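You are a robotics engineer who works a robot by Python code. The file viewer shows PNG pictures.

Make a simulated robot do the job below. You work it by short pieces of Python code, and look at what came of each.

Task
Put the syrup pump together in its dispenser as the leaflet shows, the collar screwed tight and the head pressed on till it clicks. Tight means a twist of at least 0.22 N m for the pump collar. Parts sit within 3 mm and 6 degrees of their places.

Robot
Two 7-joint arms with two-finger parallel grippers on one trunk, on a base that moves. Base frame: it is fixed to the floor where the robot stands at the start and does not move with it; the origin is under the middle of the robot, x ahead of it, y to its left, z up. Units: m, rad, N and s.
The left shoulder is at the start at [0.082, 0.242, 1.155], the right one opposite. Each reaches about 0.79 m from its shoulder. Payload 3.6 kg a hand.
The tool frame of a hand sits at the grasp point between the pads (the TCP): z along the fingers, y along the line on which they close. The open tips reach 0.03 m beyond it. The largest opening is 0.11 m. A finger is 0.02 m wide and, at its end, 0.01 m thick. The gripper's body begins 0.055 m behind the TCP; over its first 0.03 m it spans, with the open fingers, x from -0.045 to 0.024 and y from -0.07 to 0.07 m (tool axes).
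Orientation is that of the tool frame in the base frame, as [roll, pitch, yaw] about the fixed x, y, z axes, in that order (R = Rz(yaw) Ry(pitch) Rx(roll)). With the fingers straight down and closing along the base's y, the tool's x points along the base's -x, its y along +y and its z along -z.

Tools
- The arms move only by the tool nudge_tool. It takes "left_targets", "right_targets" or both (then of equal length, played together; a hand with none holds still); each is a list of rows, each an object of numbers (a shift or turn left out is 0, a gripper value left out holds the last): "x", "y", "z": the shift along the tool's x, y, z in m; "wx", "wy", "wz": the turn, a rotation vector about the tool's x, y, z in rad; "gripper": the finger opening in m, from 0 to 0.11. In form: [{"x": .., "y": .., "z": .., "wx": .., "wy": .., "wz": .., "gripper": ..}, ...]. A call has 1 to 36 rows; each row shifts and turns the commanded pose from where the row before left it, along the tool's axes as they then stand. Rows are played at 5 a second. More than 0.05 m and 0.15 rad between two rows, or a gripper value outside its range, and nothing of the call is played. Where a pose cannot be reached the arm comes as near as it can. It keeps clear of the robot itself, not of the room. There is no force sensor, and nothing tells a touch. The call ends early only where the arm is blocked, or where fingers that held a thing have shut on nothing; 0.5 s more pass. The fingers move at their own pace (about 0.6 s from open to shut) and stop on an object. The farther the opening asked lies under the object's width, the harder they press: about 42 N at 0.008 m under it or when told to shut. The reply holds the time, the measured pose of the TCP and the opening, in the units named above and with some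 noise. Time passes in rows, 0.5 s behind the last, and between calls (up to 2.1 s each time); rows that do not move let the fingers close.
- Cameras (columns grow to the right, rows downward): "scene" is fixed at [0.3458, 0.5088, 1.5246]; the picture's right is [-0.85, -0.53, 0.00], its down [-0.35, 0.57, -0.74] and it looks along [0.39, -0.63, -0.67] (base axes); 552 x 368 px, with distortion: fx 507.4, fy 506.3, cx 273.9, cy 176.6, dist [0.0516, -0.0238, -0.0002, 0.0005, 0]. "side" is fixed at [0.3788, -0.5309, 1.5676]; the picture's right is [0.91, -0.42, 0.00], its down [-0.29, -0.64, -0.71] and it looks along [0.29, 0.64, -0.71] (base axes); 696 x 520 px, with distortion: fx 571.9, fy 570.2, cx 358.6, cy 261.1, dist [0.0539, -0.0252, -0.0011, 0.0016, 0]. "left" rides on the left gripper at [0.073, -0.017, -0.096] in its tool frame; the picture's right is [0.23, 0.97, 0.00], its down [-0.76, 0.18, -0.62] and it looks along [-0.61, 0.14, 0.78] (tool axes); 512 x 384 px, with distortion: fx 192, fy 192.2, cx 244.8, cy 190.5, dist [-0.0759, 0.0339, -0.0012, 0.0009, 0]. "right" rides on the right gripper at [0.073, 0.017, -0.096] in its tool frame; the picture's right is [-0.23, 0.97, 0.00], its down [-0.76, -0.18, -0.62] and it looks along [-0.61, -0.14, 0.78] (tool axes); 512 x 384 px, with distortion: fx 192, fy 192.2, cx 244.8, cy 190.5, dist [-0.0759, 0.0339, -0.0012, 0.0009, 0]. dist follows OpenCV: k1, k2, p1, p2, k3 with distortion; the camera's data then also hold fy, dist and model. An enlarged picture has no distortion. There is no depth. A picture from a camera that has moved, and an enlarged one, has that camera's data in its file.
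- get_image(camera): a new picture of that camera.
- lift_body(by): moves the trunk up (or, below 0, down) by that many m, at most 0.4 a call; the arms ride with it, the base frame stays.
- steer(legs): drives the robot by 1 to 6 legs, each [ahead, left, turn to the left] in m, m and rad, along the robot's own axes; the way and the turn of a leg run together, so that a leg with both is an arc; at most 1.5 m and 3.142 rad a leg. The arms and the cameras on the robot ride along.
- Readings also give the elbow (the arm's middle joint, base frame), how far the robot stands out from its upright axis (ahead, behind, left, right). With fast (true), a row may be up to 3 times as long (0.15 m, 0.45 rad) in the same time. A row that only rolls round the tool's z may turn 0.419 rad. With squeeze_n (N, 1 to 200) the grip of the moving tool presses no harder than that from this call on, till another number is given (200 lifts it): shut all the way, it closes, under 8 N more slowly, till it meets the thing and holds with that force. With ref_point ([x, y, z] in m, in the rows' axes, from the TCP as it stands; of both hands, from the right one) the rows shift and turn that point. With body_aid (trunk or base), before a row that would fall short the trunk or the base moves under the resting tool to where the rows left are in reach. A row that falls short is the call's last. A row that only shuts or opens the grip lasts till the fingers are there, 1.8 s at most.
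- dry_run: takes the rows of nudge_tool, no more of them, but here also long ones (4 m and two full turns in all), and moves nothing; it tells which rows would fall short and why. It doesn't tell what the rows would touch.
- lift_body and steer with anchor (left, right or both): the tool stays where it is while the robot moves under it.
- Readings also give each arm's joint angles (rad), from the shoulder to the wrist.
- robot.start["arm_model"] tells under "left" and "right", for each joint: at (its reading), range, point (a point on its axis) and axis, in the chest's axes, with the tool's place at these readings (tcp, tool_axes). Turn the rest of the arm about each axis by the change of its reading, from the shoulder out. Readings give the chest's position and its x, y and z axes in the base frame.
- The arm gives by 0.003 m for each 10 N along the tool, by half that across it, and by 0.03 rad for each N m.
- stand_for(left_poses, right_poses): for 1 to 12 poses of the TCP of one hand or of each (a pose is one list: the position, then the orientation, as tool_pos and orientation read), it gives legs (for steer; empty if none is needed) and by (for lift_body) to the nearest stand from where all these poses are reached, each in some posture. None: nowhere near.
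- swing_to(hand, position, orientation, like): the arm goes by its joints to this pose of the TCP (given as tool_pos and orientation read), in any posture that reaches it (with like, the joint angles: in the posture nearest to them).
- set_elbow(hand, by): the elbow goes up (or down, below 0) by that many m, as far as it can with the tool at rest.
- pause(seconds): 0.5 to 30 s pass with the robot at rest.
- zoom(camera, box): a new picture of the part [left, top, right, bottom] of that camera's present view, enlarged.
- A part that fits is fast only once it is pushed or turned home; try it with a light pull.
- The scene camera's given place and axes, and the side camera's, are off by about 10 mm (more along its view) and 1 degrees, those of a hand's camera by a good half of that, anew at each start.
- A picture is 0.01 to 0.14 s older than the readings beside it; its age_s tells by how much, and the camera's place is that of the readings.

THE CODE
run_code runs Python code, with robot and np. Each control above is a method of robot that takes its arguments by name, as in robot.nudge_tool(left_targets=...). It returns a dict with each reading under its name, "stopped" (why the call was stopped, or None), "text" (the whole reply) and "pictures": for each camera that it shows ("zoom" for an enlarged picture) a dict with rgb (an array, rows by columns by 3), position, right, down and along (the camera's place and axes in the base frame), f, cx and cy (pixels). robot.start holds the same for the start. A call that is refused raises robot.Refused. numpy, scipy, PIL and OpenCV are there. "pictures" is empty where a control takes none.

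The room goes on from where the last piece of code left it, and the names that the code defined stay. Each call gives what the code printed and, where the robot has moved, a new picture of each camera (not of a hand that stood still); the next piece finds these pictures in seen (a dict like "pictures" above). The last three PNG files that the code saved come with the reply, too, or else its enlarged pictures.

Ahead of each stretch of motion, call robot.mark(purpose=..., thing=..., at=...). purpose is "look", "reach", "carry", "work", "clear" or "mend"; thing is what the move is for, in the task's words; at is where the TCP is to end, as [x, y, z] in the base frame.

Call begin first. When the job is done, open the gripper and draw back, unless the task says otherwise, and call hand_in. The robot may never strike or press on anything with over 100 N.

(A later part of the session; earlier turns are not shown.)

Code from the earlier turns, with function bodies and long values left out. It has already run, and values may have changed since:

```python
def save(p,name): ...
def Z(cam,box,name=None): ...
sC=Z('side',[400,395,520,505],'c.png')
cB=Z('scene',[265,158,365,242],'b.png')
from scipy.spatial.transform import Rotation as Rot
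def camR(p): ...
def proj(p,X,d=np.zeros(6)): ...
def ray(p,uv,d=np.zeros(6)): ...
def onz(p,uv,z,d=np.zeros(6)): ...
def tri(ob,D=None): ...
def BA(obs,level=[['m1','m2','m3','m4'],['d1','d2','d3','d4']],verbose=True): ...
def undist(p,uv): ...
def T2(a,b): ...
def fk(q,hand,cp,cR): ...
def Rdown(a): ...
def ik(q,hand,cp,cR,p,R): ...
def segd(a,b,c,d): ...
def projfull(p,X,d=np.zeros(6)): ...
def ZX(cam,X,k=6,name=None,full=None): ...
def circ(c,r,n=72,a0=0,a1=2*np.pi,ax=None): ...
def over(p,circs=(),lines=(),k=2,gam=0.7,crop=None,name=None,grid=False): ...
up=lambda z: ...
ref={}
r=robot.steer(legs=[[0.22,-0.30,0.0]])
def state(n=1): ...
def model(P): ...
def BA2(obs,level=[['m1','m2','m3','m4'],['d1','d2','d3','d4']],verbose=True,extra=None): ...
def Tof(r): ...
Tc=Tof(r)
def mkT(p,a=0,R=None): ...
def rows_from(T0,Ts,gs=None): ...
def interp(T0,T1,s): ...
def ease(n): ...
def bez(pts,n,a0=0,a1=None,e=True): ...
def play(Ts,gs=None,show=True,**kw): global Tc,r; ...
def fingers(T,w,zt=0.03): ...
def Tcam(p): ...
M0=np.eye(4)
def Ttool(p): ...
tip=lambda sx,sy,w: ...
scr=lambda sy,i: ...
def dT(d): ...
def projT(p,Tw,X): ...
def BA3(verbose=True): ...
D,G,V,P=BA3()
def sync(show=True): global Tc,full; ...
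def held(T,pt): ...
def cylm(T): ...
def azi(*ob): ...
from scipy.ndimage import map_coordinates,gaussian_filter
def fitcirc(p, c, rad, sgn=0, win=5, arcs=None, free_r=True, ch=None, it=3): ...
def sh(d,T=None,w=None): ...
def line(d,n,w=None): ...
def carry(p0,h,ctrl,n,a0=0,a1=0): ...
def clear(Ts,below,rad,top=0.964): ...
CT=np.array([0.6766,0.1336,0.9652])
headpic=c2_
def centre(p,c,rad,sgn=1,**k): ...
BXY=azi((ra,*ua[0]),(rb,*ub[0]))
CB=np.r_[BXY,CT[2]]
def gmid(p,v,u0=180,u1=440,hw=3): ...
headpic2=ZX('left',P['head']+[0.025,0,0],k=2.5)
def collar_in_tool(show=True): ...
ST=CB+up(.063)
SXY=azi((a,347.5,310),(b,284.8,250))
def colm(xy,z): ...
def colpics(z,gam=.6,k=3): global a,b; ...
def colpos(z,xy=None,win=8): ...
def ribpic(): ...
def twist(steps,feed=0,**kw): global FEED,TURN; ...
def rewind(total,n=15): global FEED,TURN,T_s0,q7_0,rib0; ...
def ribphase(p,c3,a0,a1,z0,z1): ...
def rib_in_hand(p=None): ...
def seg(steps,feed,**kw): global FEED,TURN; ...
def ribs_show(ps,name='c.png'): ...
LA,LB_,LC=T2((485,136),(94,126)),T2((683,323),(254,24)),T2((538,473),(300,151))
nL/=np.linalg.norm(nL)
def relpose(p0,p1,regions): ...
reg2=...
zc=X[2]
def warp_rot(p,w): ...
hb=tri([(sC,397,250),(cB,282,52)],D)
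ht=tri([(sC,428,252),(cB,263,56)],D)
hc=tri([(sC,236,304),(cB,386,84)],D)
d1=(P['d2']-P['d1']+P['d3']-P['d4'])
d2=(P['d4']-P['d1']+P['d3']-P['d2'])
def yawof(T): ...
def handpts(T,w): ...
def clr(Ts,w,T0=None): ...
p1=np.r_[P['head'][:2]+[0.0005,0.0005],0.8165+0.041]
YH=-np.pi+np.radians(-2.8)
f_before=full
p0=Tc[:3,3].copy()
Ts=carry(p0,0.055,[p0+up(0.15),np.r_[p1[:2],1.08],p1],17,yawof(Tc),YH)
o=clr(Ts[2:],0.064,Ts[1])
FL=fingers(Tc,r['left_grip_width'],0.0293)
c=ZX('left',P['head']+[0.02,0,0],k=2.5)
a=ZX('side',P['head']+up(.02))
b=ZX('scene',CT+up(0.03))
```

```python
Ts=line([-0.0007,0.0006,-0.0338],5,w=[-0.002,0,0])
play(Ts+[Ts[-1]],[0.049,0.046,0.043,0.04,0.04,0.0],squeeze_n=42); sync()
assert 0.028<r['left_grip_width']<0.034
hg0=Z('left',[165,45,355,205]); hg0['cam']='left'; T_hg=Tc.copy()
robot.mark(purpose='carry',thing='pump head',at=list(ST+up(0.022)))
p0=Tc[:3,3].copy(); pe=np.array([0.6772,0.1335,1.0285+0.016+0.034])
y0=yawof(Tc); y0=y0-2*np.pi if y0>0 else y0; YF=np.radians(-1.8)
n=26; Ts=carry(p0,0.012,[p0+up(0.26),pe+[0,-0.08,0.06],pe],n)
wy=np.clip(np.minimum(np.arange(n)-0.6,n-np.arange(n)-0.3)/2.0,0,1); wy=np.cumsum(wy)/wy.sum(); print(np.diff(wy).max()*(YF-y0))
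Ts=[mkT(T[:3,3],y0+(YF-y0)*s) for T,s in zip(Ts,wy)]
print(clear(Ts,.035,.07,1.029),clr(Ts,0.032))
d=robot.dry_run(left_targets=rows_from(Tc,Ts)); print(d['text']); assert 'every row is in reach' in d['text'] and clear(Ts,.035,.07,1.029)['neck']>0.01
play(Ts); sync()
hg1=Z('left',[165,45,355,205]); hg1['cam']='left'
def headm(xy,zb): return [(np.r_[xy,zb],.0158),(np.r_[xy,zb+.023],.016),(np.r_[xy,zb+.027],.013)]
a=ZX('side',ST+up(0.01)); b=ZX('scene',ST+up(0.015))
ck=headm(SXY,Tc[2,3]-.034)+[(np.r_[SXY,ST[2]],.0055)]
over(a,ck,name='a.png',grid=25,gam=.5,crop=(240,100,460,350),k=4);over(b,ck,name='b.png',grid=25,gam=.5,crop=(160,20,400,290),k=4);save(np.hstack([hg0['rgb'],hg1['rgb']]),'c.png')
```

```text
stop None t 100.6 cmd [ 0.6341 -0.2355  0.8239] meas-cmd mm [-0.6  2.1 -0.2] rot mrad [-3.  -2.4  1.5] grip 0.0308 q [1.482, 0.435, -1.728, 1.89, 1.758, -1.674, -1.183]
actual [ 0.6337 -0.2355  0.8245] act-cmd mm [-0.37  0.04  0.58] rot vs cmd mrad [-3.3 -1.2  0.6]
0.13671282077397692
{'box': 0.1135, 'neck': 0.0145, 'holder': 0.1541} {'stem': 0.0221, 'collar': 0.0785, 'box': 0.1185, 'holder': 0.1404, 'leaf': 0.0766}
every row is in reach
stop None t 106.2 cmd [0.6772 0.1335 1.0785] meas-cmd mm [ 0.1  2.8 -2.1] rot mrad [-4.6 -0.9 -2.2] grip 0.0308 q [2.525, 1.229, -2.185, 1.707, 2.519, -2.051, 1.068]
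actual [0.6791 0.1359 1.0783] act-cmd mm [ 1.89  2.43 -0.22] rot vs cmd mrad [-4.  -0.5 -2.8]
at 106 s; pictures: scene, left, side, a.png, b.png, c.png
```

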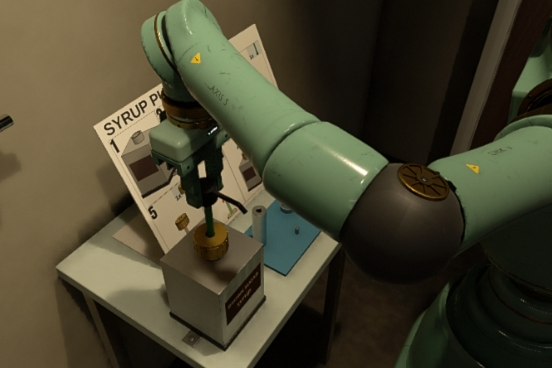

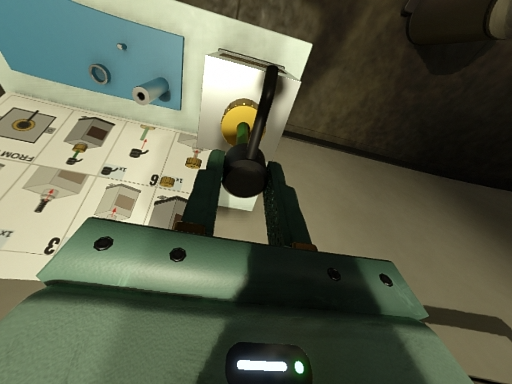

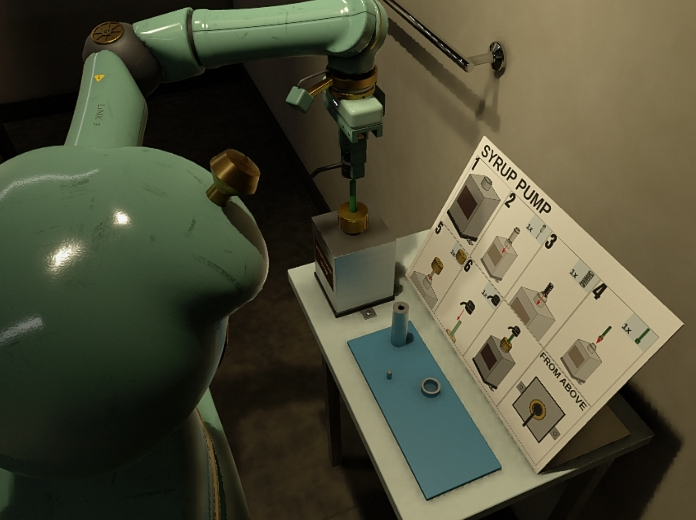

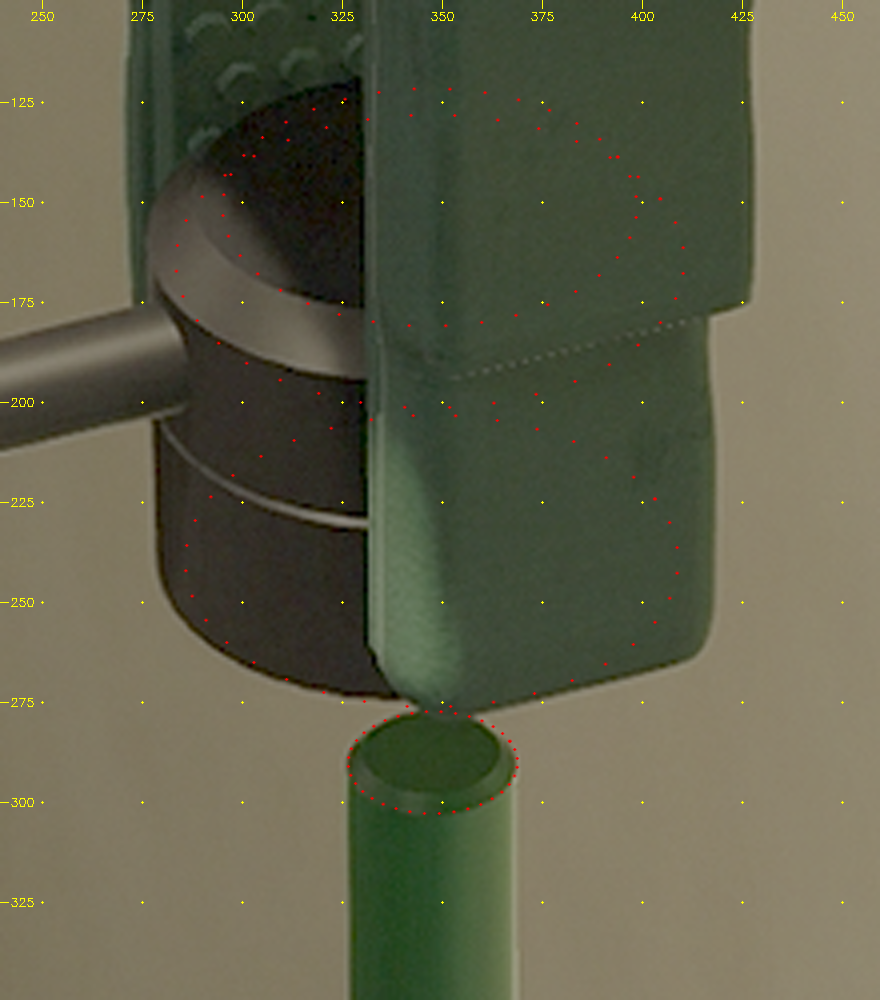

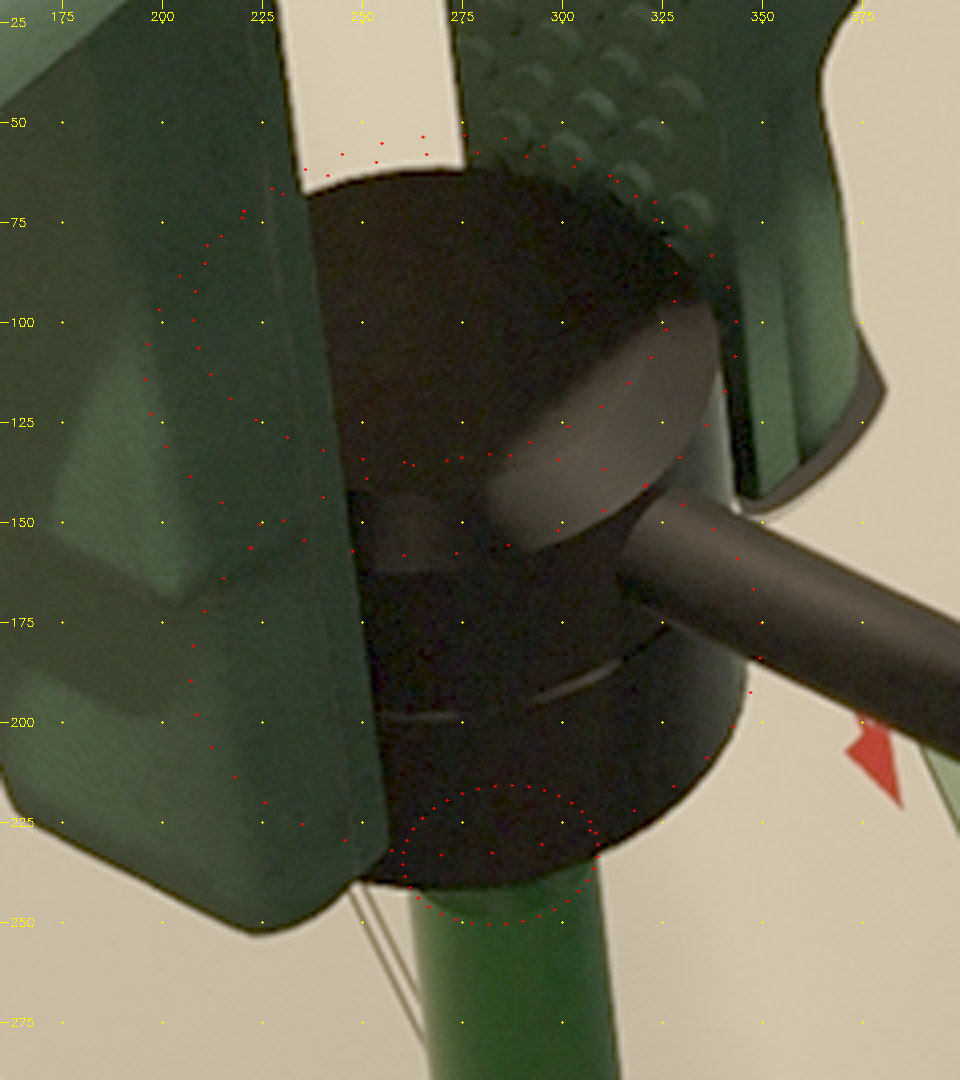

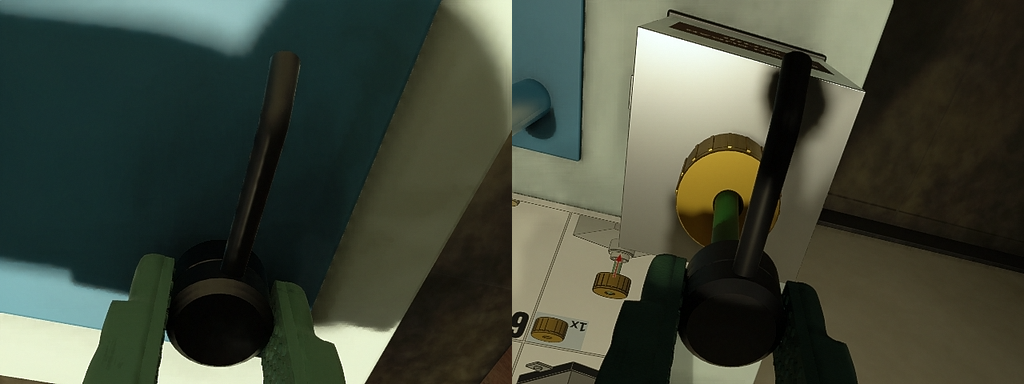

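```python
for cam in('side','scene'):
    p=ref['head',cam]; v=p['position']-P['head']; az=np.degrees(np.arctan2(v[1],v[0]))
    print(cam,fitcirc(p,np.r_[hc[:2],0.7902],.0158,+1,win=5,arcs=[(az-88,az+88)]))
RH=0.0159
def headpos(zb,xy,pics=None,win=9):
    ob=[]
    for p,arc in zip(pics or [ZX('side',np.r_[SXY,zb]),ZX('scene',np.r_[SXY,zb])],[(158,232),(125,218)]):
        u,fc,e=centre(p,np.r_[xy,zb],RH,+1,win=win,arcs=[arc],free_r=False); ob.append((p,*u)); print('  ',p['cam'],fc,e)
    X=tri(ob,D); X[:2]=azi(*ob); print('head bottom centre',X); return X
def edges(p,v,u0,u1,hw=4):
    im=p['rgb'][v-hw:v+hw+1,:,0].astype(float).mean(0); g=np.gradient(gaussian_filter(im,.7)); f=lambda u,s:(lambda k:np.sum(k*np.maximum(s*g[k],0)**2)/np.sum(np.maximum(s*g[k],0)**2))(np.arange(int(u)-4,int(u)+5))
    return f(u0,-1),f(u1,1)
ea=edges(a,312,326.5,368.5); eb=edges(b,262,264.5,311.5); print(ea,eb)
SXY2=azi((a,np.mean(ea),312),(b,np.mean(eb),262)); print(SXY2,SXY)
H=headpos(1.0445,SXY+[-0.001,0.002],[a,b])
sa=ZX('side',H+[-0.03,0,0.01]); sb=ZX('scene',H+[-0.03,0,0.01])
dv=np.array([-np.cos(np.radians(-1.9)),-np.sin(np.radians(-1.9)),0]); Ls=[(H+up(.0187),H+up(.0187)+dv*.0555),(H+up(.0187)+dv*.0555,H+up(.0103)+dv*.0665)]
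over(sa,headm(H[:2],H[2]),Ls,name='a.png',grid=50,gam=.5,crop=(150,130,560,380),k=3);over(sb,headm(H[:2],H[2]),Ls,name='b.png',grid=50,gam=.5,crop=(60,40,500,330),k=3);
```

```text
side (array([ 633.43, -234.89,   15.54]), 0.27)
scene (array([ 633.95, -234.89,   15.95]), 0.13)
(np.float64(326.5460228489072), np.float64(366.7138020827193)) (np.float64(264.51642306213813), np.float64(312.0256927183201))
[0.6762 0.1333] [0.6765 0.1331]
   side [675.05 134.29  15.9 ] 0.02
   scene [675.48 136.03  15.9 ] 0.2
head bottom centre [0.6757 0.1358 1.0437]
at 106 s; pictures: a.png, b.png
```

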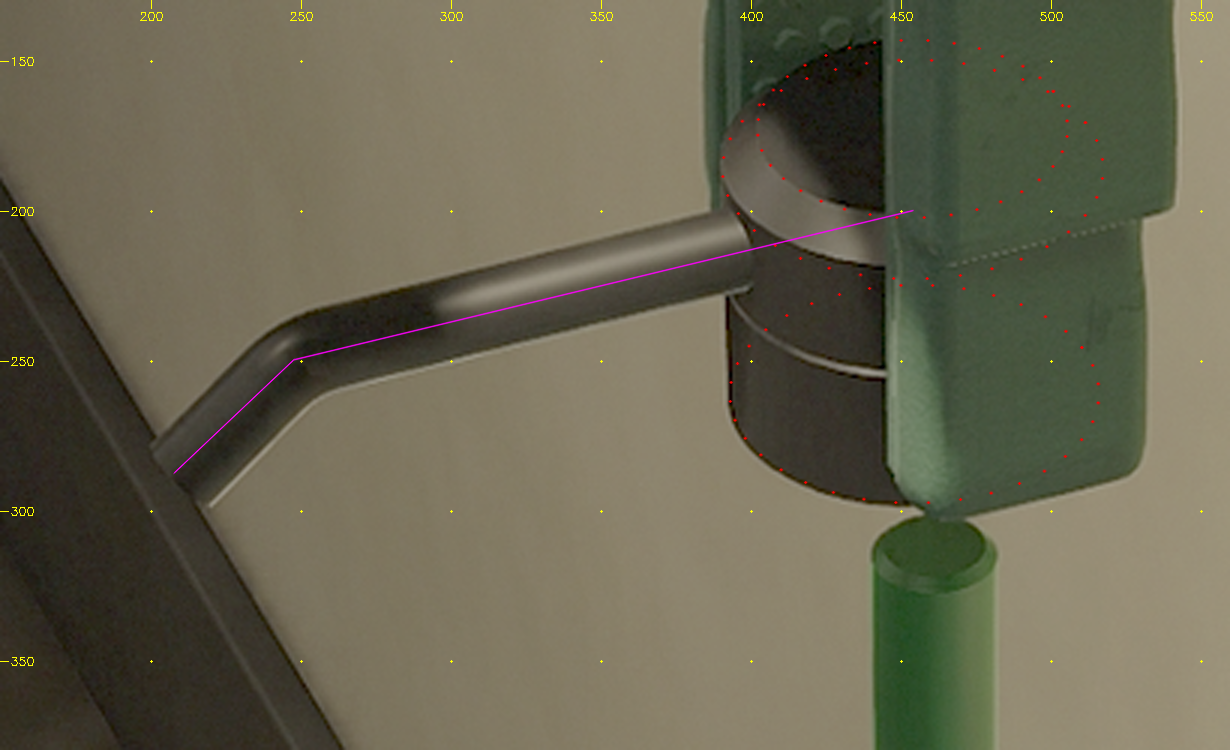

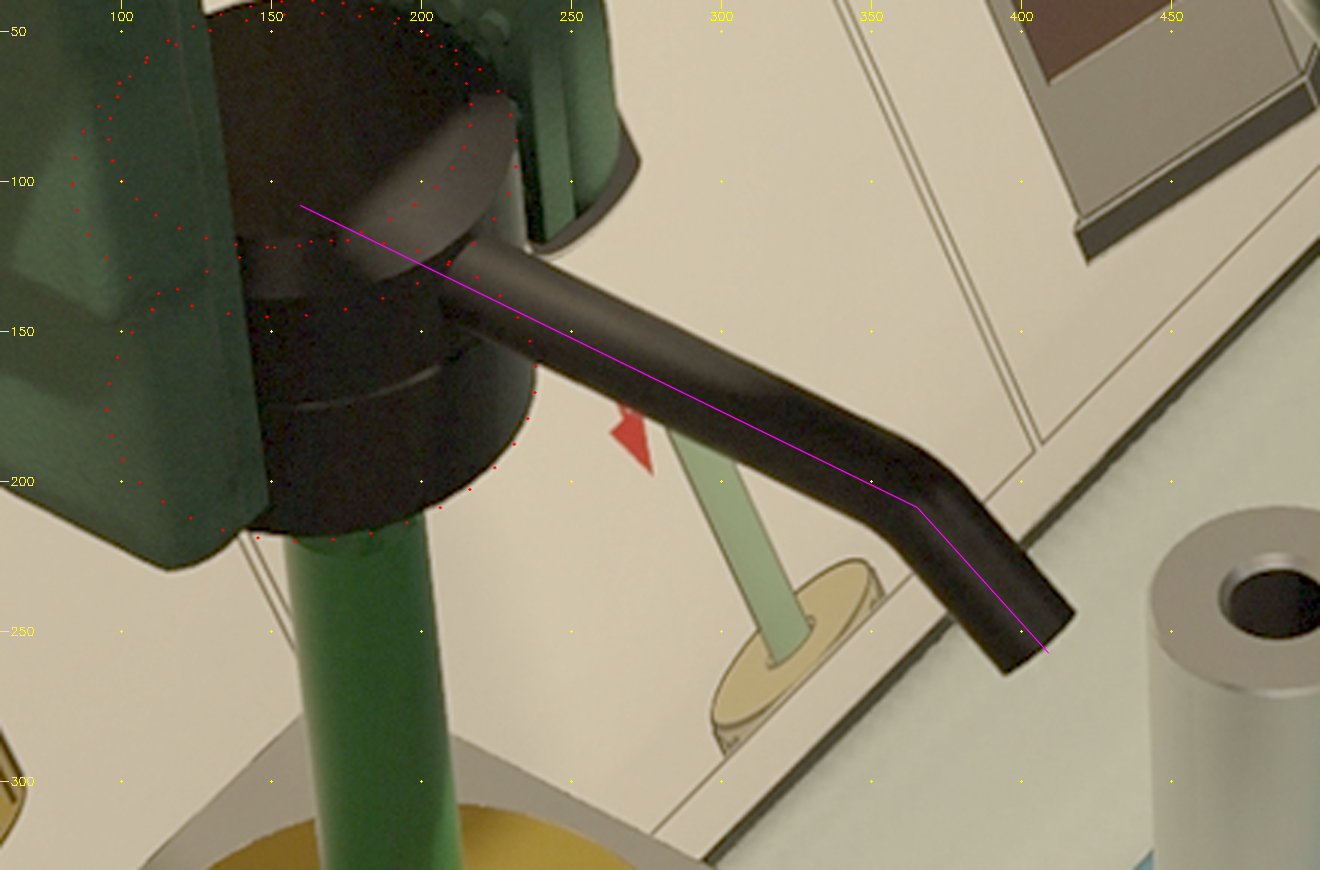

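```python
SXY=np.array([0.67645,0.1332])
e=np.r_[SXY-H[:2],0]
play([sh(e*0.5-up(0.003)),sh(e-up(0.009)),sh(e-up(0.0125))]); sync()
H=headpos(H[2]-0.0125,SXY)
def headpics(zb,k=3):
    global a,b
    a=ZX('side',ST-up(0.02)); b=ZX('scene',ST-up(0.02))
    ck=headm(SXY,zb)[:1]
    over(a,ck,name='a.png',grid=25,gam=.5,crop=(230,80,470,450),k=k);over(b,ck,name='b.png',grid=25,gam=.5,crop=(150,0,410,368),k=k)
headpics(H[2])
```

```text
stop None t 107.3 cmd [0.6798 0.1334 1.0658] meas-cmd mm [-2.7  1.5 -0.5] rot mrad [ 0.4  1.6 -1.4] grip 0.0308 q [2.496, 1.237, -2.18, 1.728, 2.484, -2.014, 1.059]
actual [0.678  0.1338 1.0656] act-cmd mm [-1.82  0.48 -0.14] rot vs cmd mrad [-0.2 -0.9 -2.4]
   side [675.8  133.21  15.9 ] 0.04
   scene [676.46 132.    15.9 ] 0.1
head bottom centre [0.6757 0.1329 1.0318]
at 107 s; pictures: scene, left, side, a.png, b.png
```

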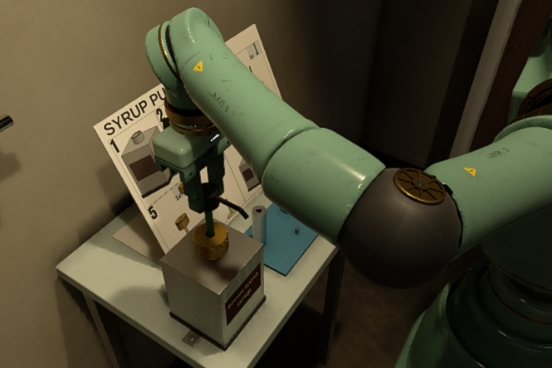

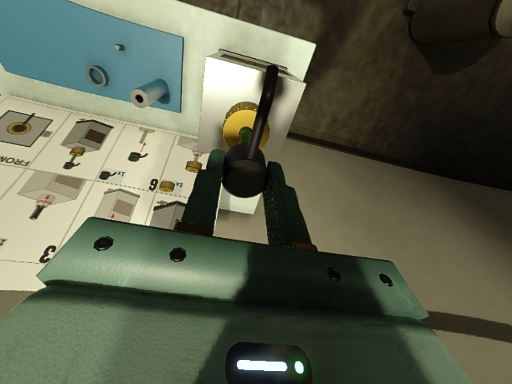

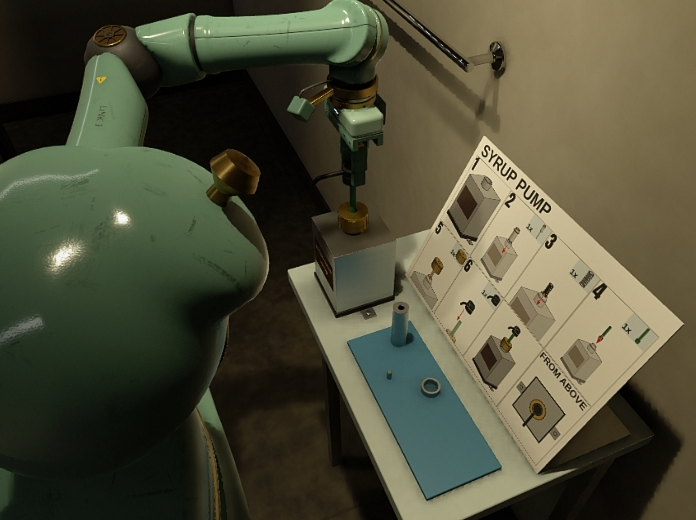

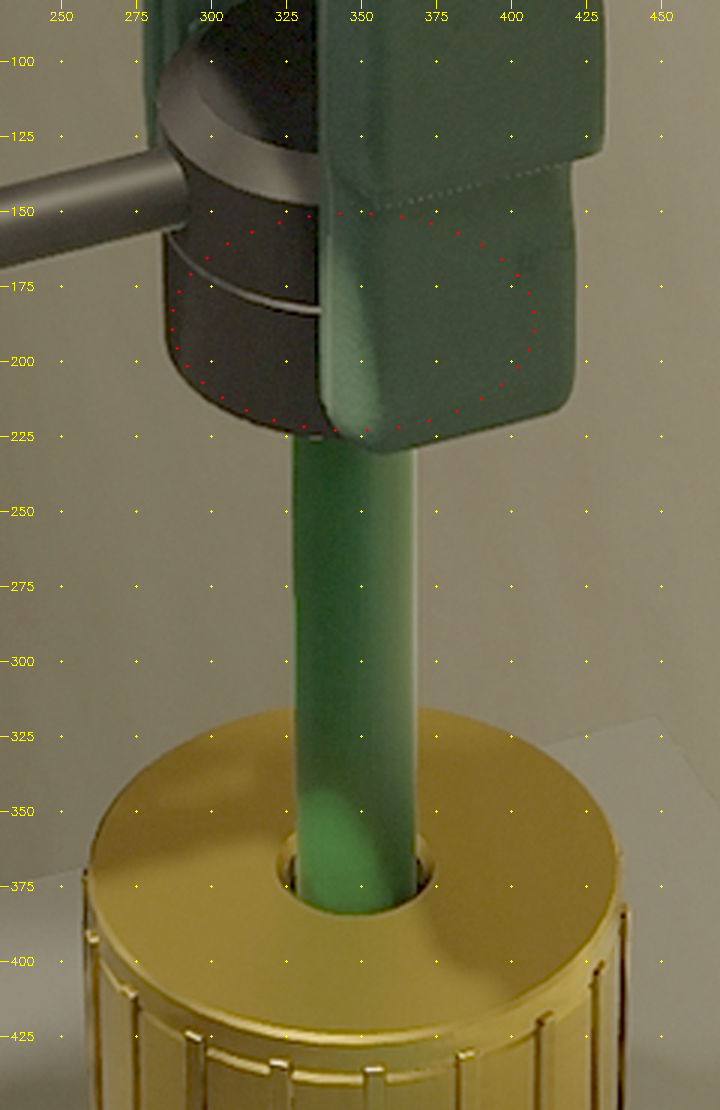

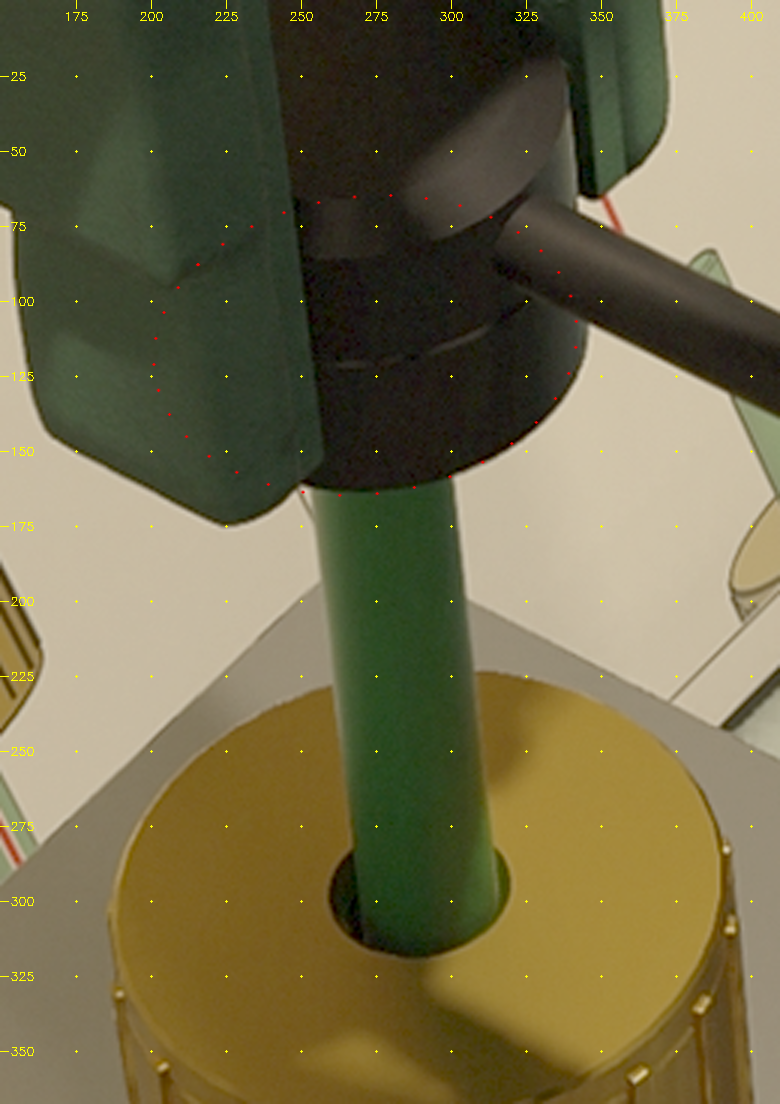

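```python
robot.mark(purpose='work',thing='pump head',at=[0.6768,0.1335,1.02])
Hs=H.copy(); DOWN=0; PL=[]
def head_in_hand():
    p=ribpic(); q=dict(p); Tq=mkT([0,0,0])@M0; q['position']=Tq[:3,3];q['right'],q['down'],q['along']=Tq[:3,:3].T
    p2=Z('left',[190,130,300,213]); q=dict(p2); q['cam']='left'; q['position']=Tq[:3,3];q['right'],q['down'],q['along']=Tq[:3,:3].T
    col=p2['rgb'][:,248:258,0].astype(float).mean(1); g=np.gradient(gaussian_filter(col,.8)); k=270+np.argmax(g[270:375])
    return k+0.5*(g[k-1]-g[k+1])/(g[k-1]-2*g[k]+g[k+1])
hh0=head_in_hand(); print(hh0)
def press(hs,e=np.zeros(3),guess=None):
    global DOWN,H
    play([sh(e-up(h)) for h in hs]); sync(); DOWN+=hs[-1]
    H=headpos(Tc[2,3]-0.0338,SXY,win=10); H=headpos(H[2],H[:2],win=4)
    hh=head_in_hand(); lag=H[2]-(Hs[2]-DOWN)
    PL.append((DOWN,H.copy(),hh)); print('DOWN',round(DOWN*1e3,1),'moved',round((Hs[2]-H[2])*1e3,2),'lag mm',round(lag*1e3,2),'~N',round(lag/3e-4,1),'slip px',round(hh-hh0,1))
press([0.001,0.003,0.006,0.010,0.014,0.0175,0.020],np.array([0.0007,0.0003,0]))
headpics(H[2],k=2)
```

```text
314.52395106518736
stop None t 109.1 cmd [0.6787 0.1341 1.0456] meas-cmd mm [-0.4 -0.4  2.8] rot mrad [0.5 0.5 1. ] grip 0.0308 q [2.454, 1.246, -2.173, 1.737, 2.435, -1.963, 1.033]
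actual [0.6787 0.1321 1.0493] act-cmd mm [ 0.01 -2.04  3.63] rot vs cmd mrad [ 0.4 -3.  -1. ]
   side [677.55 133.65  15.9 ] 0.02
   scene [678.16 132.11  15.9 ] 0.1
head bottom centre [0.6773 0.1331 1.0163]
   side [677.12 132.74  15.9 ] 0.07
   scene [677.68 132.69  15.9 ] 0.1
head bottom centre [0.6773 0.1331 1.0164]
DOWN 20.0 moved 15.46 lag mm 4.54 ~N 15.1 slip px -0.0
at 109 s; pictures: scene, left, side, a.png, b.png
```

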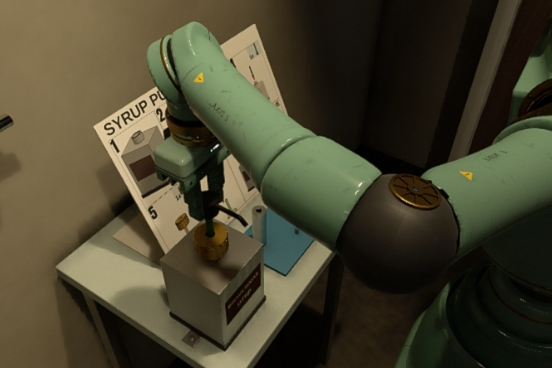

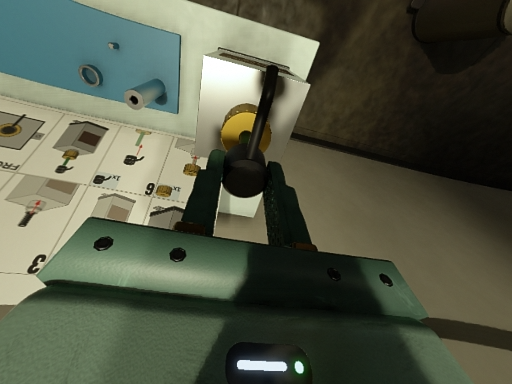

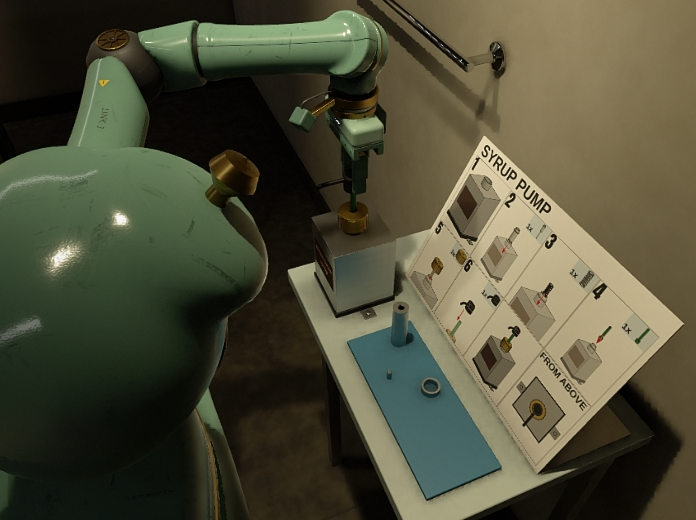

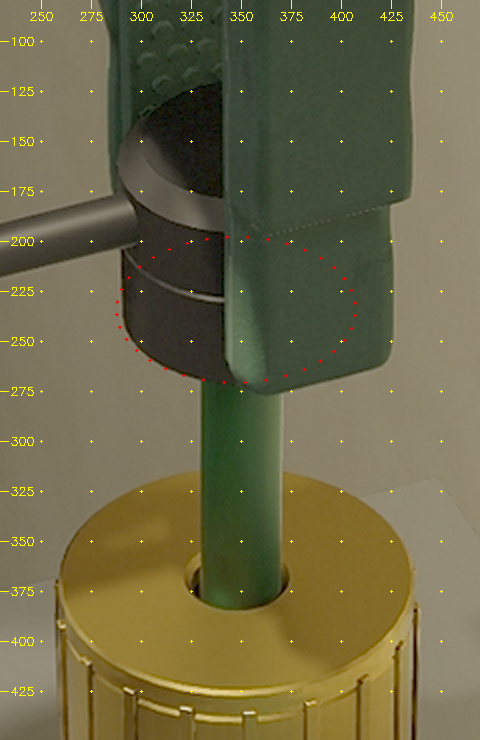

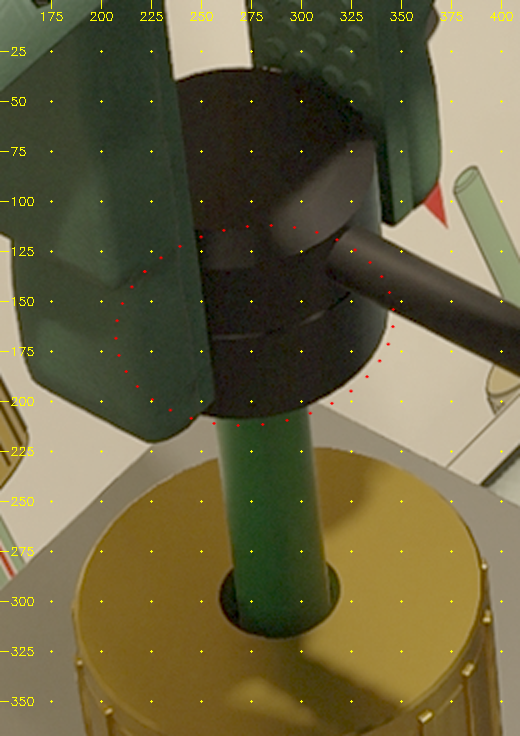

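```python
press([0.0015,0.003,0.0045],np.array([-0.0004,0.0002,0]))
headpics(H[2],k=2)
```

```text
stop None t 109.8 cmd [0.6783 0.1323 1.0448] meas-cmd mm [-0.4  2.2  3.2] rot mrad [ 1.9 -1.6  1. ] grip 0.0308 q [2.447, 1.25, -2.171, 1.74, 2.424, -1.957, 1.03]
actual [0.6782 0.1325 1.048 ] act-cmd mm [-0.16  0.24  3.25] rot vs cmd mrad [ 2.  -1.6  0.6]
   side [676.96 133.27  15.9 ] 0.09
   scene [677.68 131.87  15.9 ] 0.05
head bottom centre [0.6768 0.1329 1.015 ]
   side [676.63 132.29  15.9 ] 0.09
   scene [677.17 132.46  15.9 ] 0.09
head bottom centre [0.6769 0.1328 1.0149]
DOWN 24.5 moved 16.89 lag mm 7.61 ~N 25.4 slip px 0.0
at 110 s; pictures: scene, side, a.png, b.png
```

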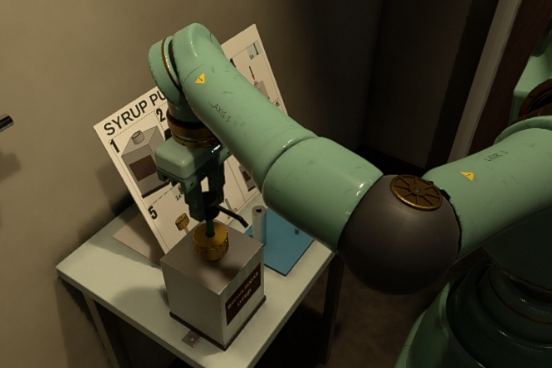

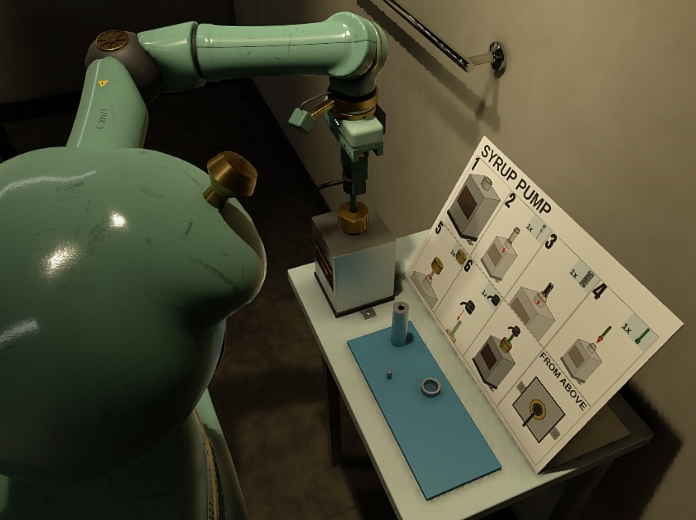

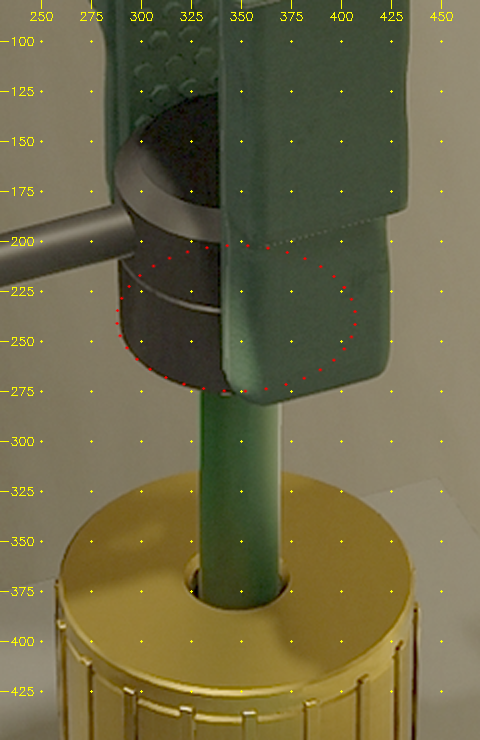

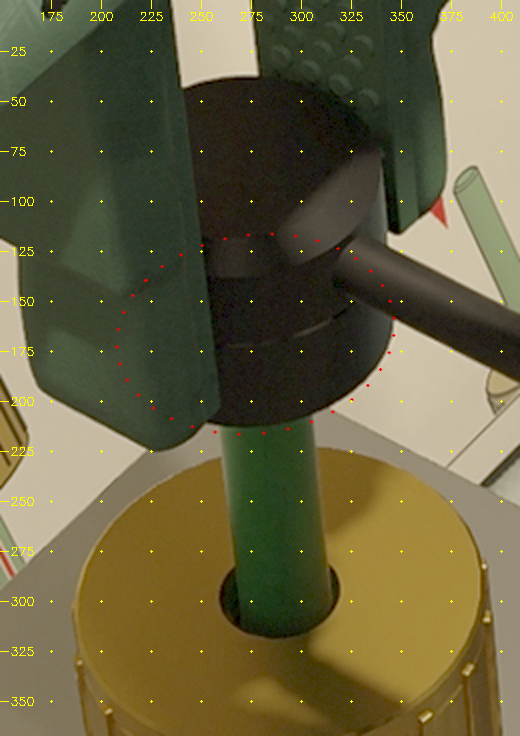

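```python
press([0.0015,0.003])
print(r['chest position'],r['chest axes'])
```

```text
stop None t 110.4 cmd [0.6782 0.1325 1.045 ] meas-cmd mm [-0.2  1.8  2.9] rot mrad [ 0.9 -1.  -1.6] grip 0.0308 q [2.443, 1.25, -2.169, 1.74, 2.423, -1.955, 1.028]
actual [0.6783 0.1323 1.0478] act-cmd mm [ 0.15 -0.22  2.83] rot vs cmd mrad [ 1.2 -1.5 -0.5]
   side [677.1 133.   15.9] 0.09
   scene [677.81 131.63  15.9 ] 0.05
head bottom centre [0.6769 0.1326 1.0148]
   side [676.71 132.08  15.9 ] 0.09
   scene [677.35 132.2   15.9 ] 0.1
head bottom centre [0.677  0.1326 1.0148]
DOWN 27.5 moved 17.05 lag mm 10.45 ~N 34.8 slip px 0.0
[0.28, -0.304, 1.1584] [[0.9849, 0.0018, -0.1732], [-0.0016, 1.0, 0.0012], [0.1732, -0.0009, 0.9849]]
at 110 s; pictures: scene, side, 388_zoom.png, 389_zoom.png, 390_zoom.png
```

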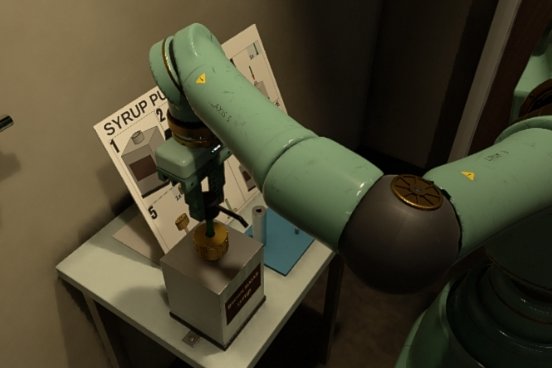

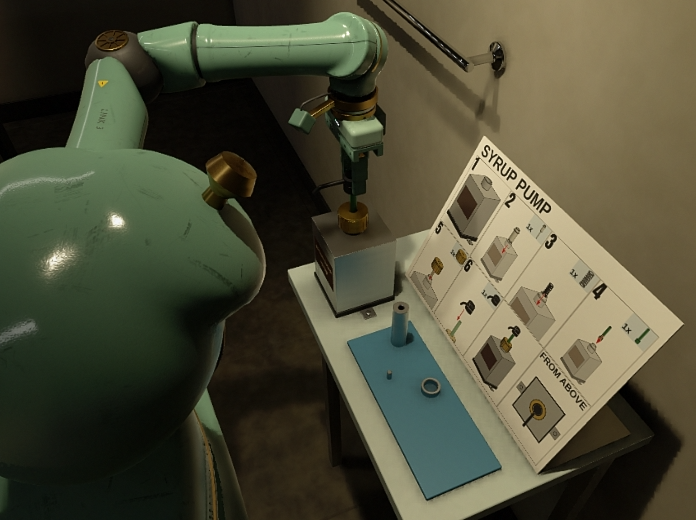

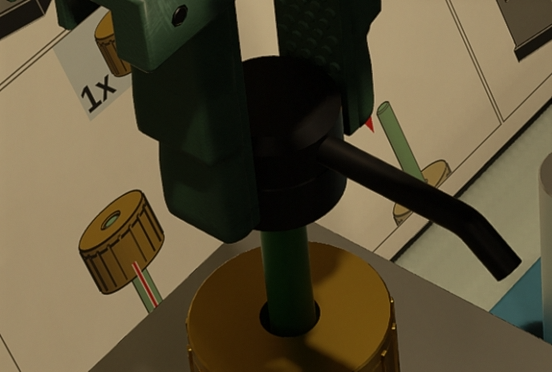

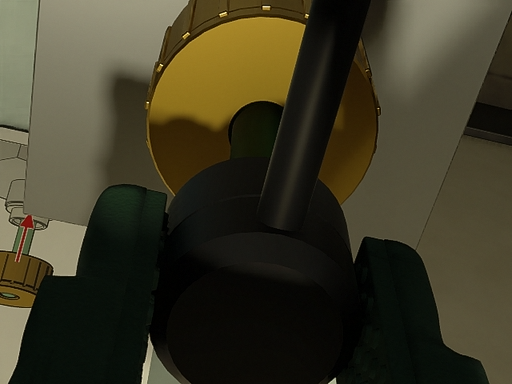

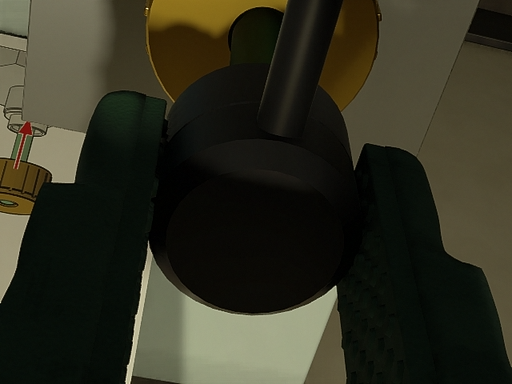

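```python
press([-0.003,-0.007,-0.0105,-0.012])
headpics(H[2],k=2)
```

```text
stop None t 111.4 cmd [0.6783 0.1323 1.0598] meas-cmd mm [  0.4   0.8 -13.1] rot mrad [-6.   8.7  1.9] grip 0.0308 q [2.452, 1.253, -2.169, 1.744, 2.436, -1.97, 1.04]
actual [0.6765 0.1337 1.0493] act-cmd mm [ -1.78   1.4  -10.55] rot vs cmd mrad [-3.3  6.9  1.6]
   side [675.79 133.09  15.9 ] 0.01
   scene [676.38 133.26  15.9 ] 0.1
head bottom centre [0.676  0.1336 1.0154]
   side [675.82 133.15  15.9 ] 0.01
   scene [676.41 133.23  15.9 ] 0.1
head bottom centre [0.676  0.1336 1.0154]
DOWN 15.5 moved 16.39 lag mm -0.89 ~N -3.0 slip px -0.0
at 111 s; pictures: scene, side, a.png, b.png
```

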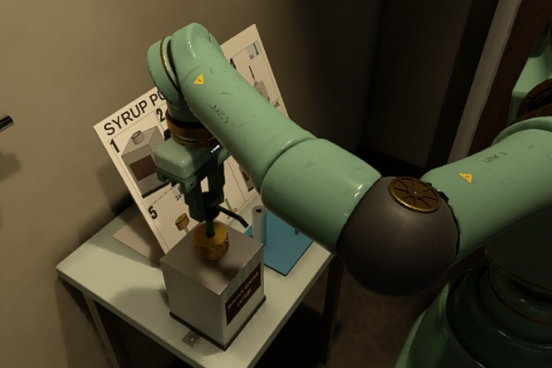

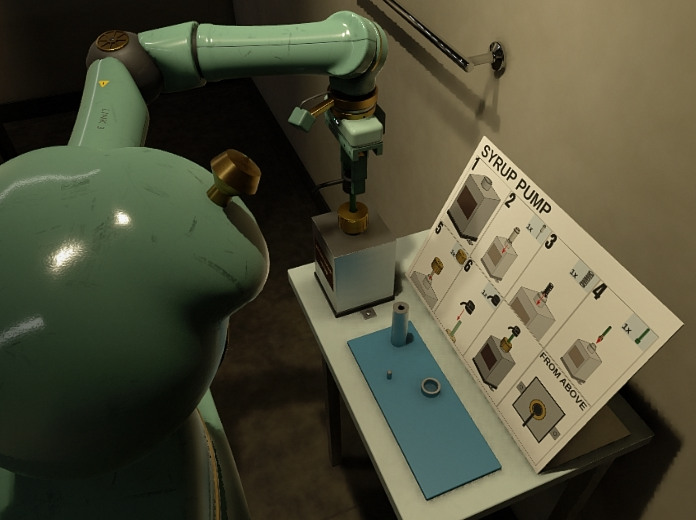

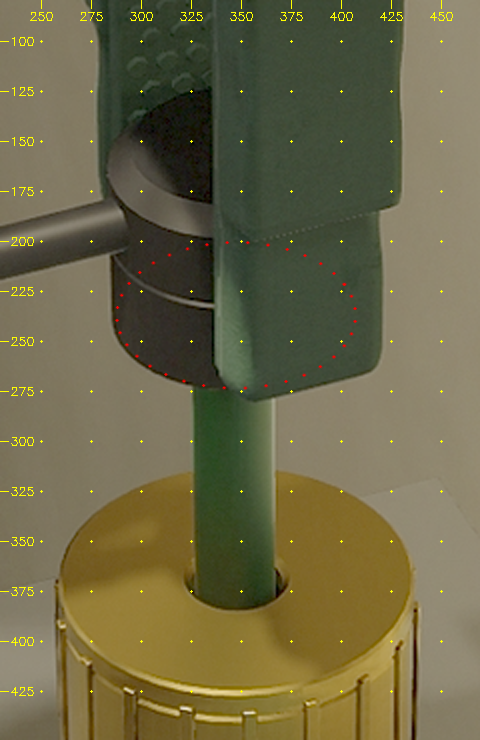

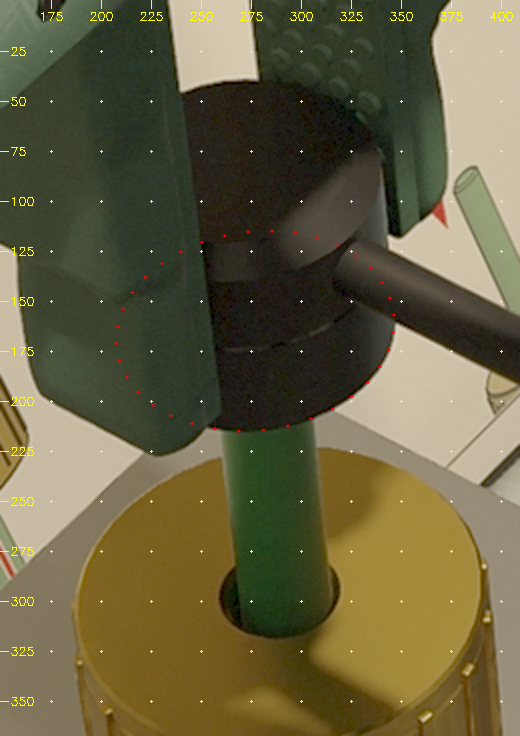

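```python
pre=[ZX('side',CB+up(.02)),ZX('scene',CB+up(.02)),ZX('left',CB+up(.005))]
press([-0.0008,-0.0016])
post=[ZX('side',CB+up(.02)),ZX('scene',CB+up(.02)),ZX('left',CB+up(.005))]
save(np.hstack([over(p[0],crop=(300,190,400,340),k=5,gam=.45) for p in(pre,post)]),'a.png')
save(np.hstack([over(p[2],crop=(180,110,330,280),k=4,gam=.4) for p in(pre,post)]),'b.png')
```

```text
stop None t 112.0 cmd [0.6765 0.1337 1.0509] meas-cmd mm [ 1.   0.1 -0.5] rot mrad [-2.7  1.8  0.4] grip 0.0308 q [2.456, 1.248, -2.169, 1.737, 2.443, -1.976, 1.04]
actual [0.6779 0.1332 1.0503] act-cmd mm [ 1.34 -0.55 -0.61] rot vs cmd mrad [-1.7 -0.2 -1.2]
   side [677.15 135.13  15.9 ] 0.1
   scene [677.85 132.67  15.9 ] 0.09
head bottom centre [0.6767 0.134  1.0178]
   side [676.49 133.54  15.9 ] 0.09
   scene [677.03 133.61  15.9 ] 0.1
head bottom centre [0.6767 0.134  1.0178]
DOWN 13.9 moved 14.04 lag mm -0.14 ~N -0.5 slip px 0.0
at 112 s; pictures: scene, side, a.png, b.png
```

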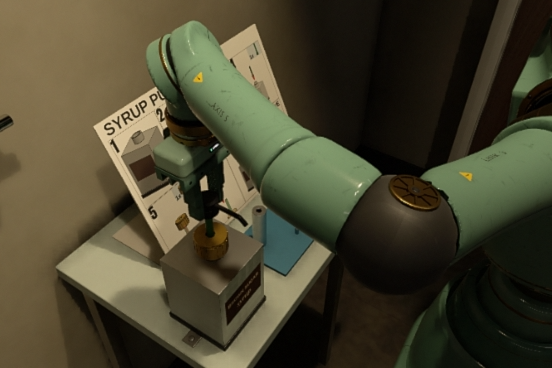

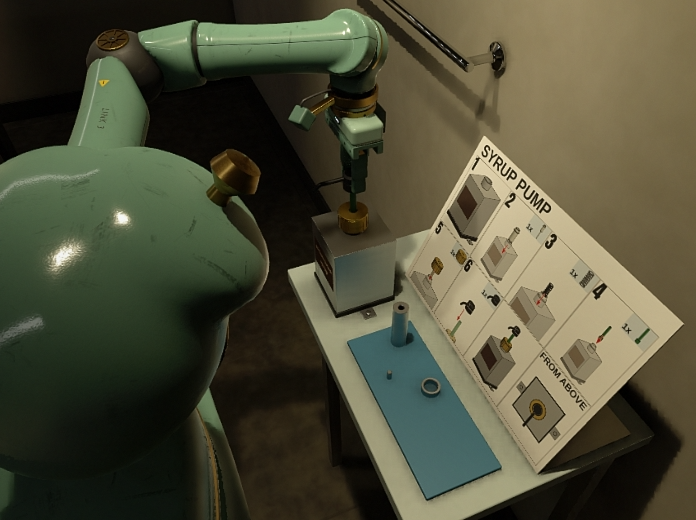

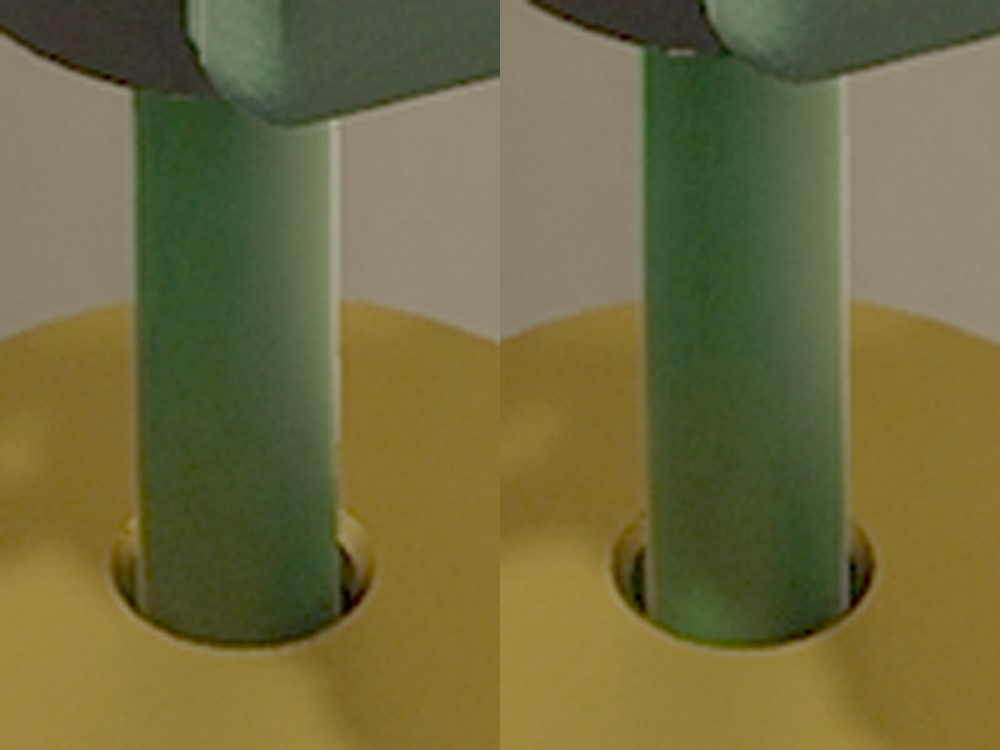

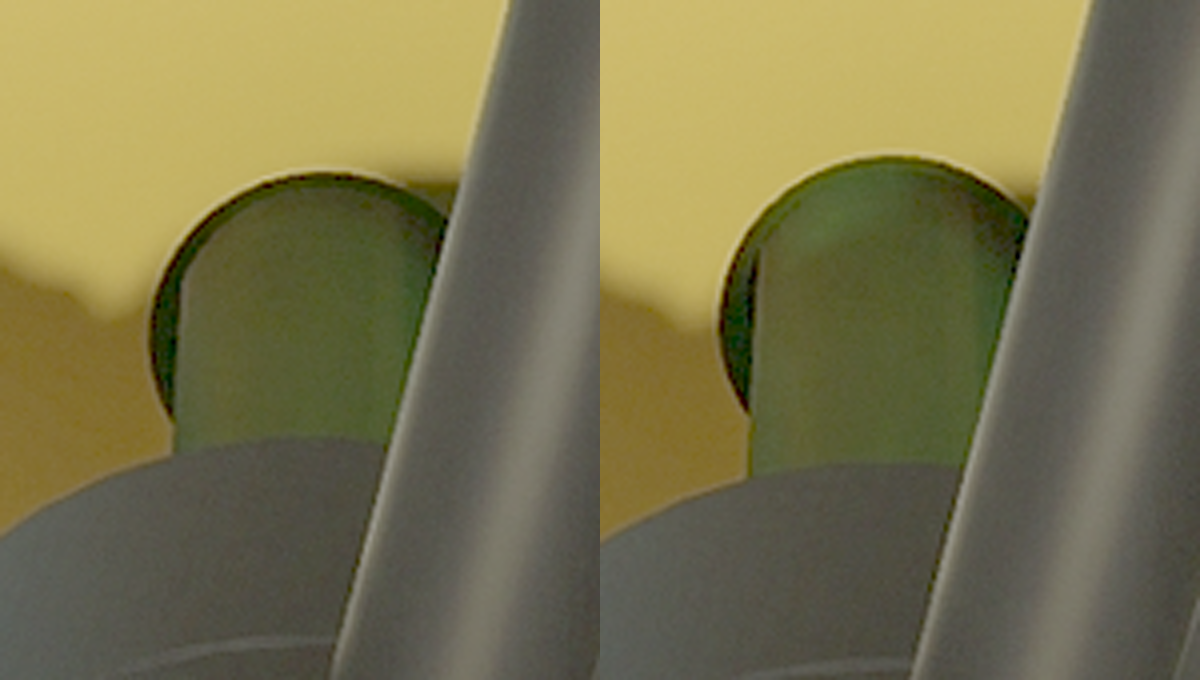

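```python
press([-0.002,-0.0042,-0.0058])
if PL[-1][1][2]-(Hs[2]-DOWN)>-0.0014: press([-0.0012])
headpics(H[2],k=2)
```

```text
stop None t 112.9 cmd [0.6779 0.1332 1.0561] meas-cmd mm [ 0.   0.6 -2.6] rot mrad [0.  3.  1.5] grip 0.0308 q [2.463, 1.248, -2.168, 1.738, 2.454, -1.988, 1.049]
actual [0.6781 0.1346 1.0552] act-cmd mm [ 0.25  1.43 -0.91] rot vs cmd mrad [0.7 0.2 2.2]
   side [675.67 132.14  15.9 ] 0.02
   scene [676.14 133.79  15.9 ] 0.08
head bottom centre [0.6763 0.1336 1.0206]
   side [676.04 133.04  15.9 ] 0.01
   scene [676.64 133.19  15.9 ] 0.1
head bottom centre [0.6763 0.1336 1.0205]
DOWN 8.1 moved 11.3 lag mm -3.2 ~N -10.7 slip px 0.0
at 113 s; pictures: scene, side, a.png, b.png
```

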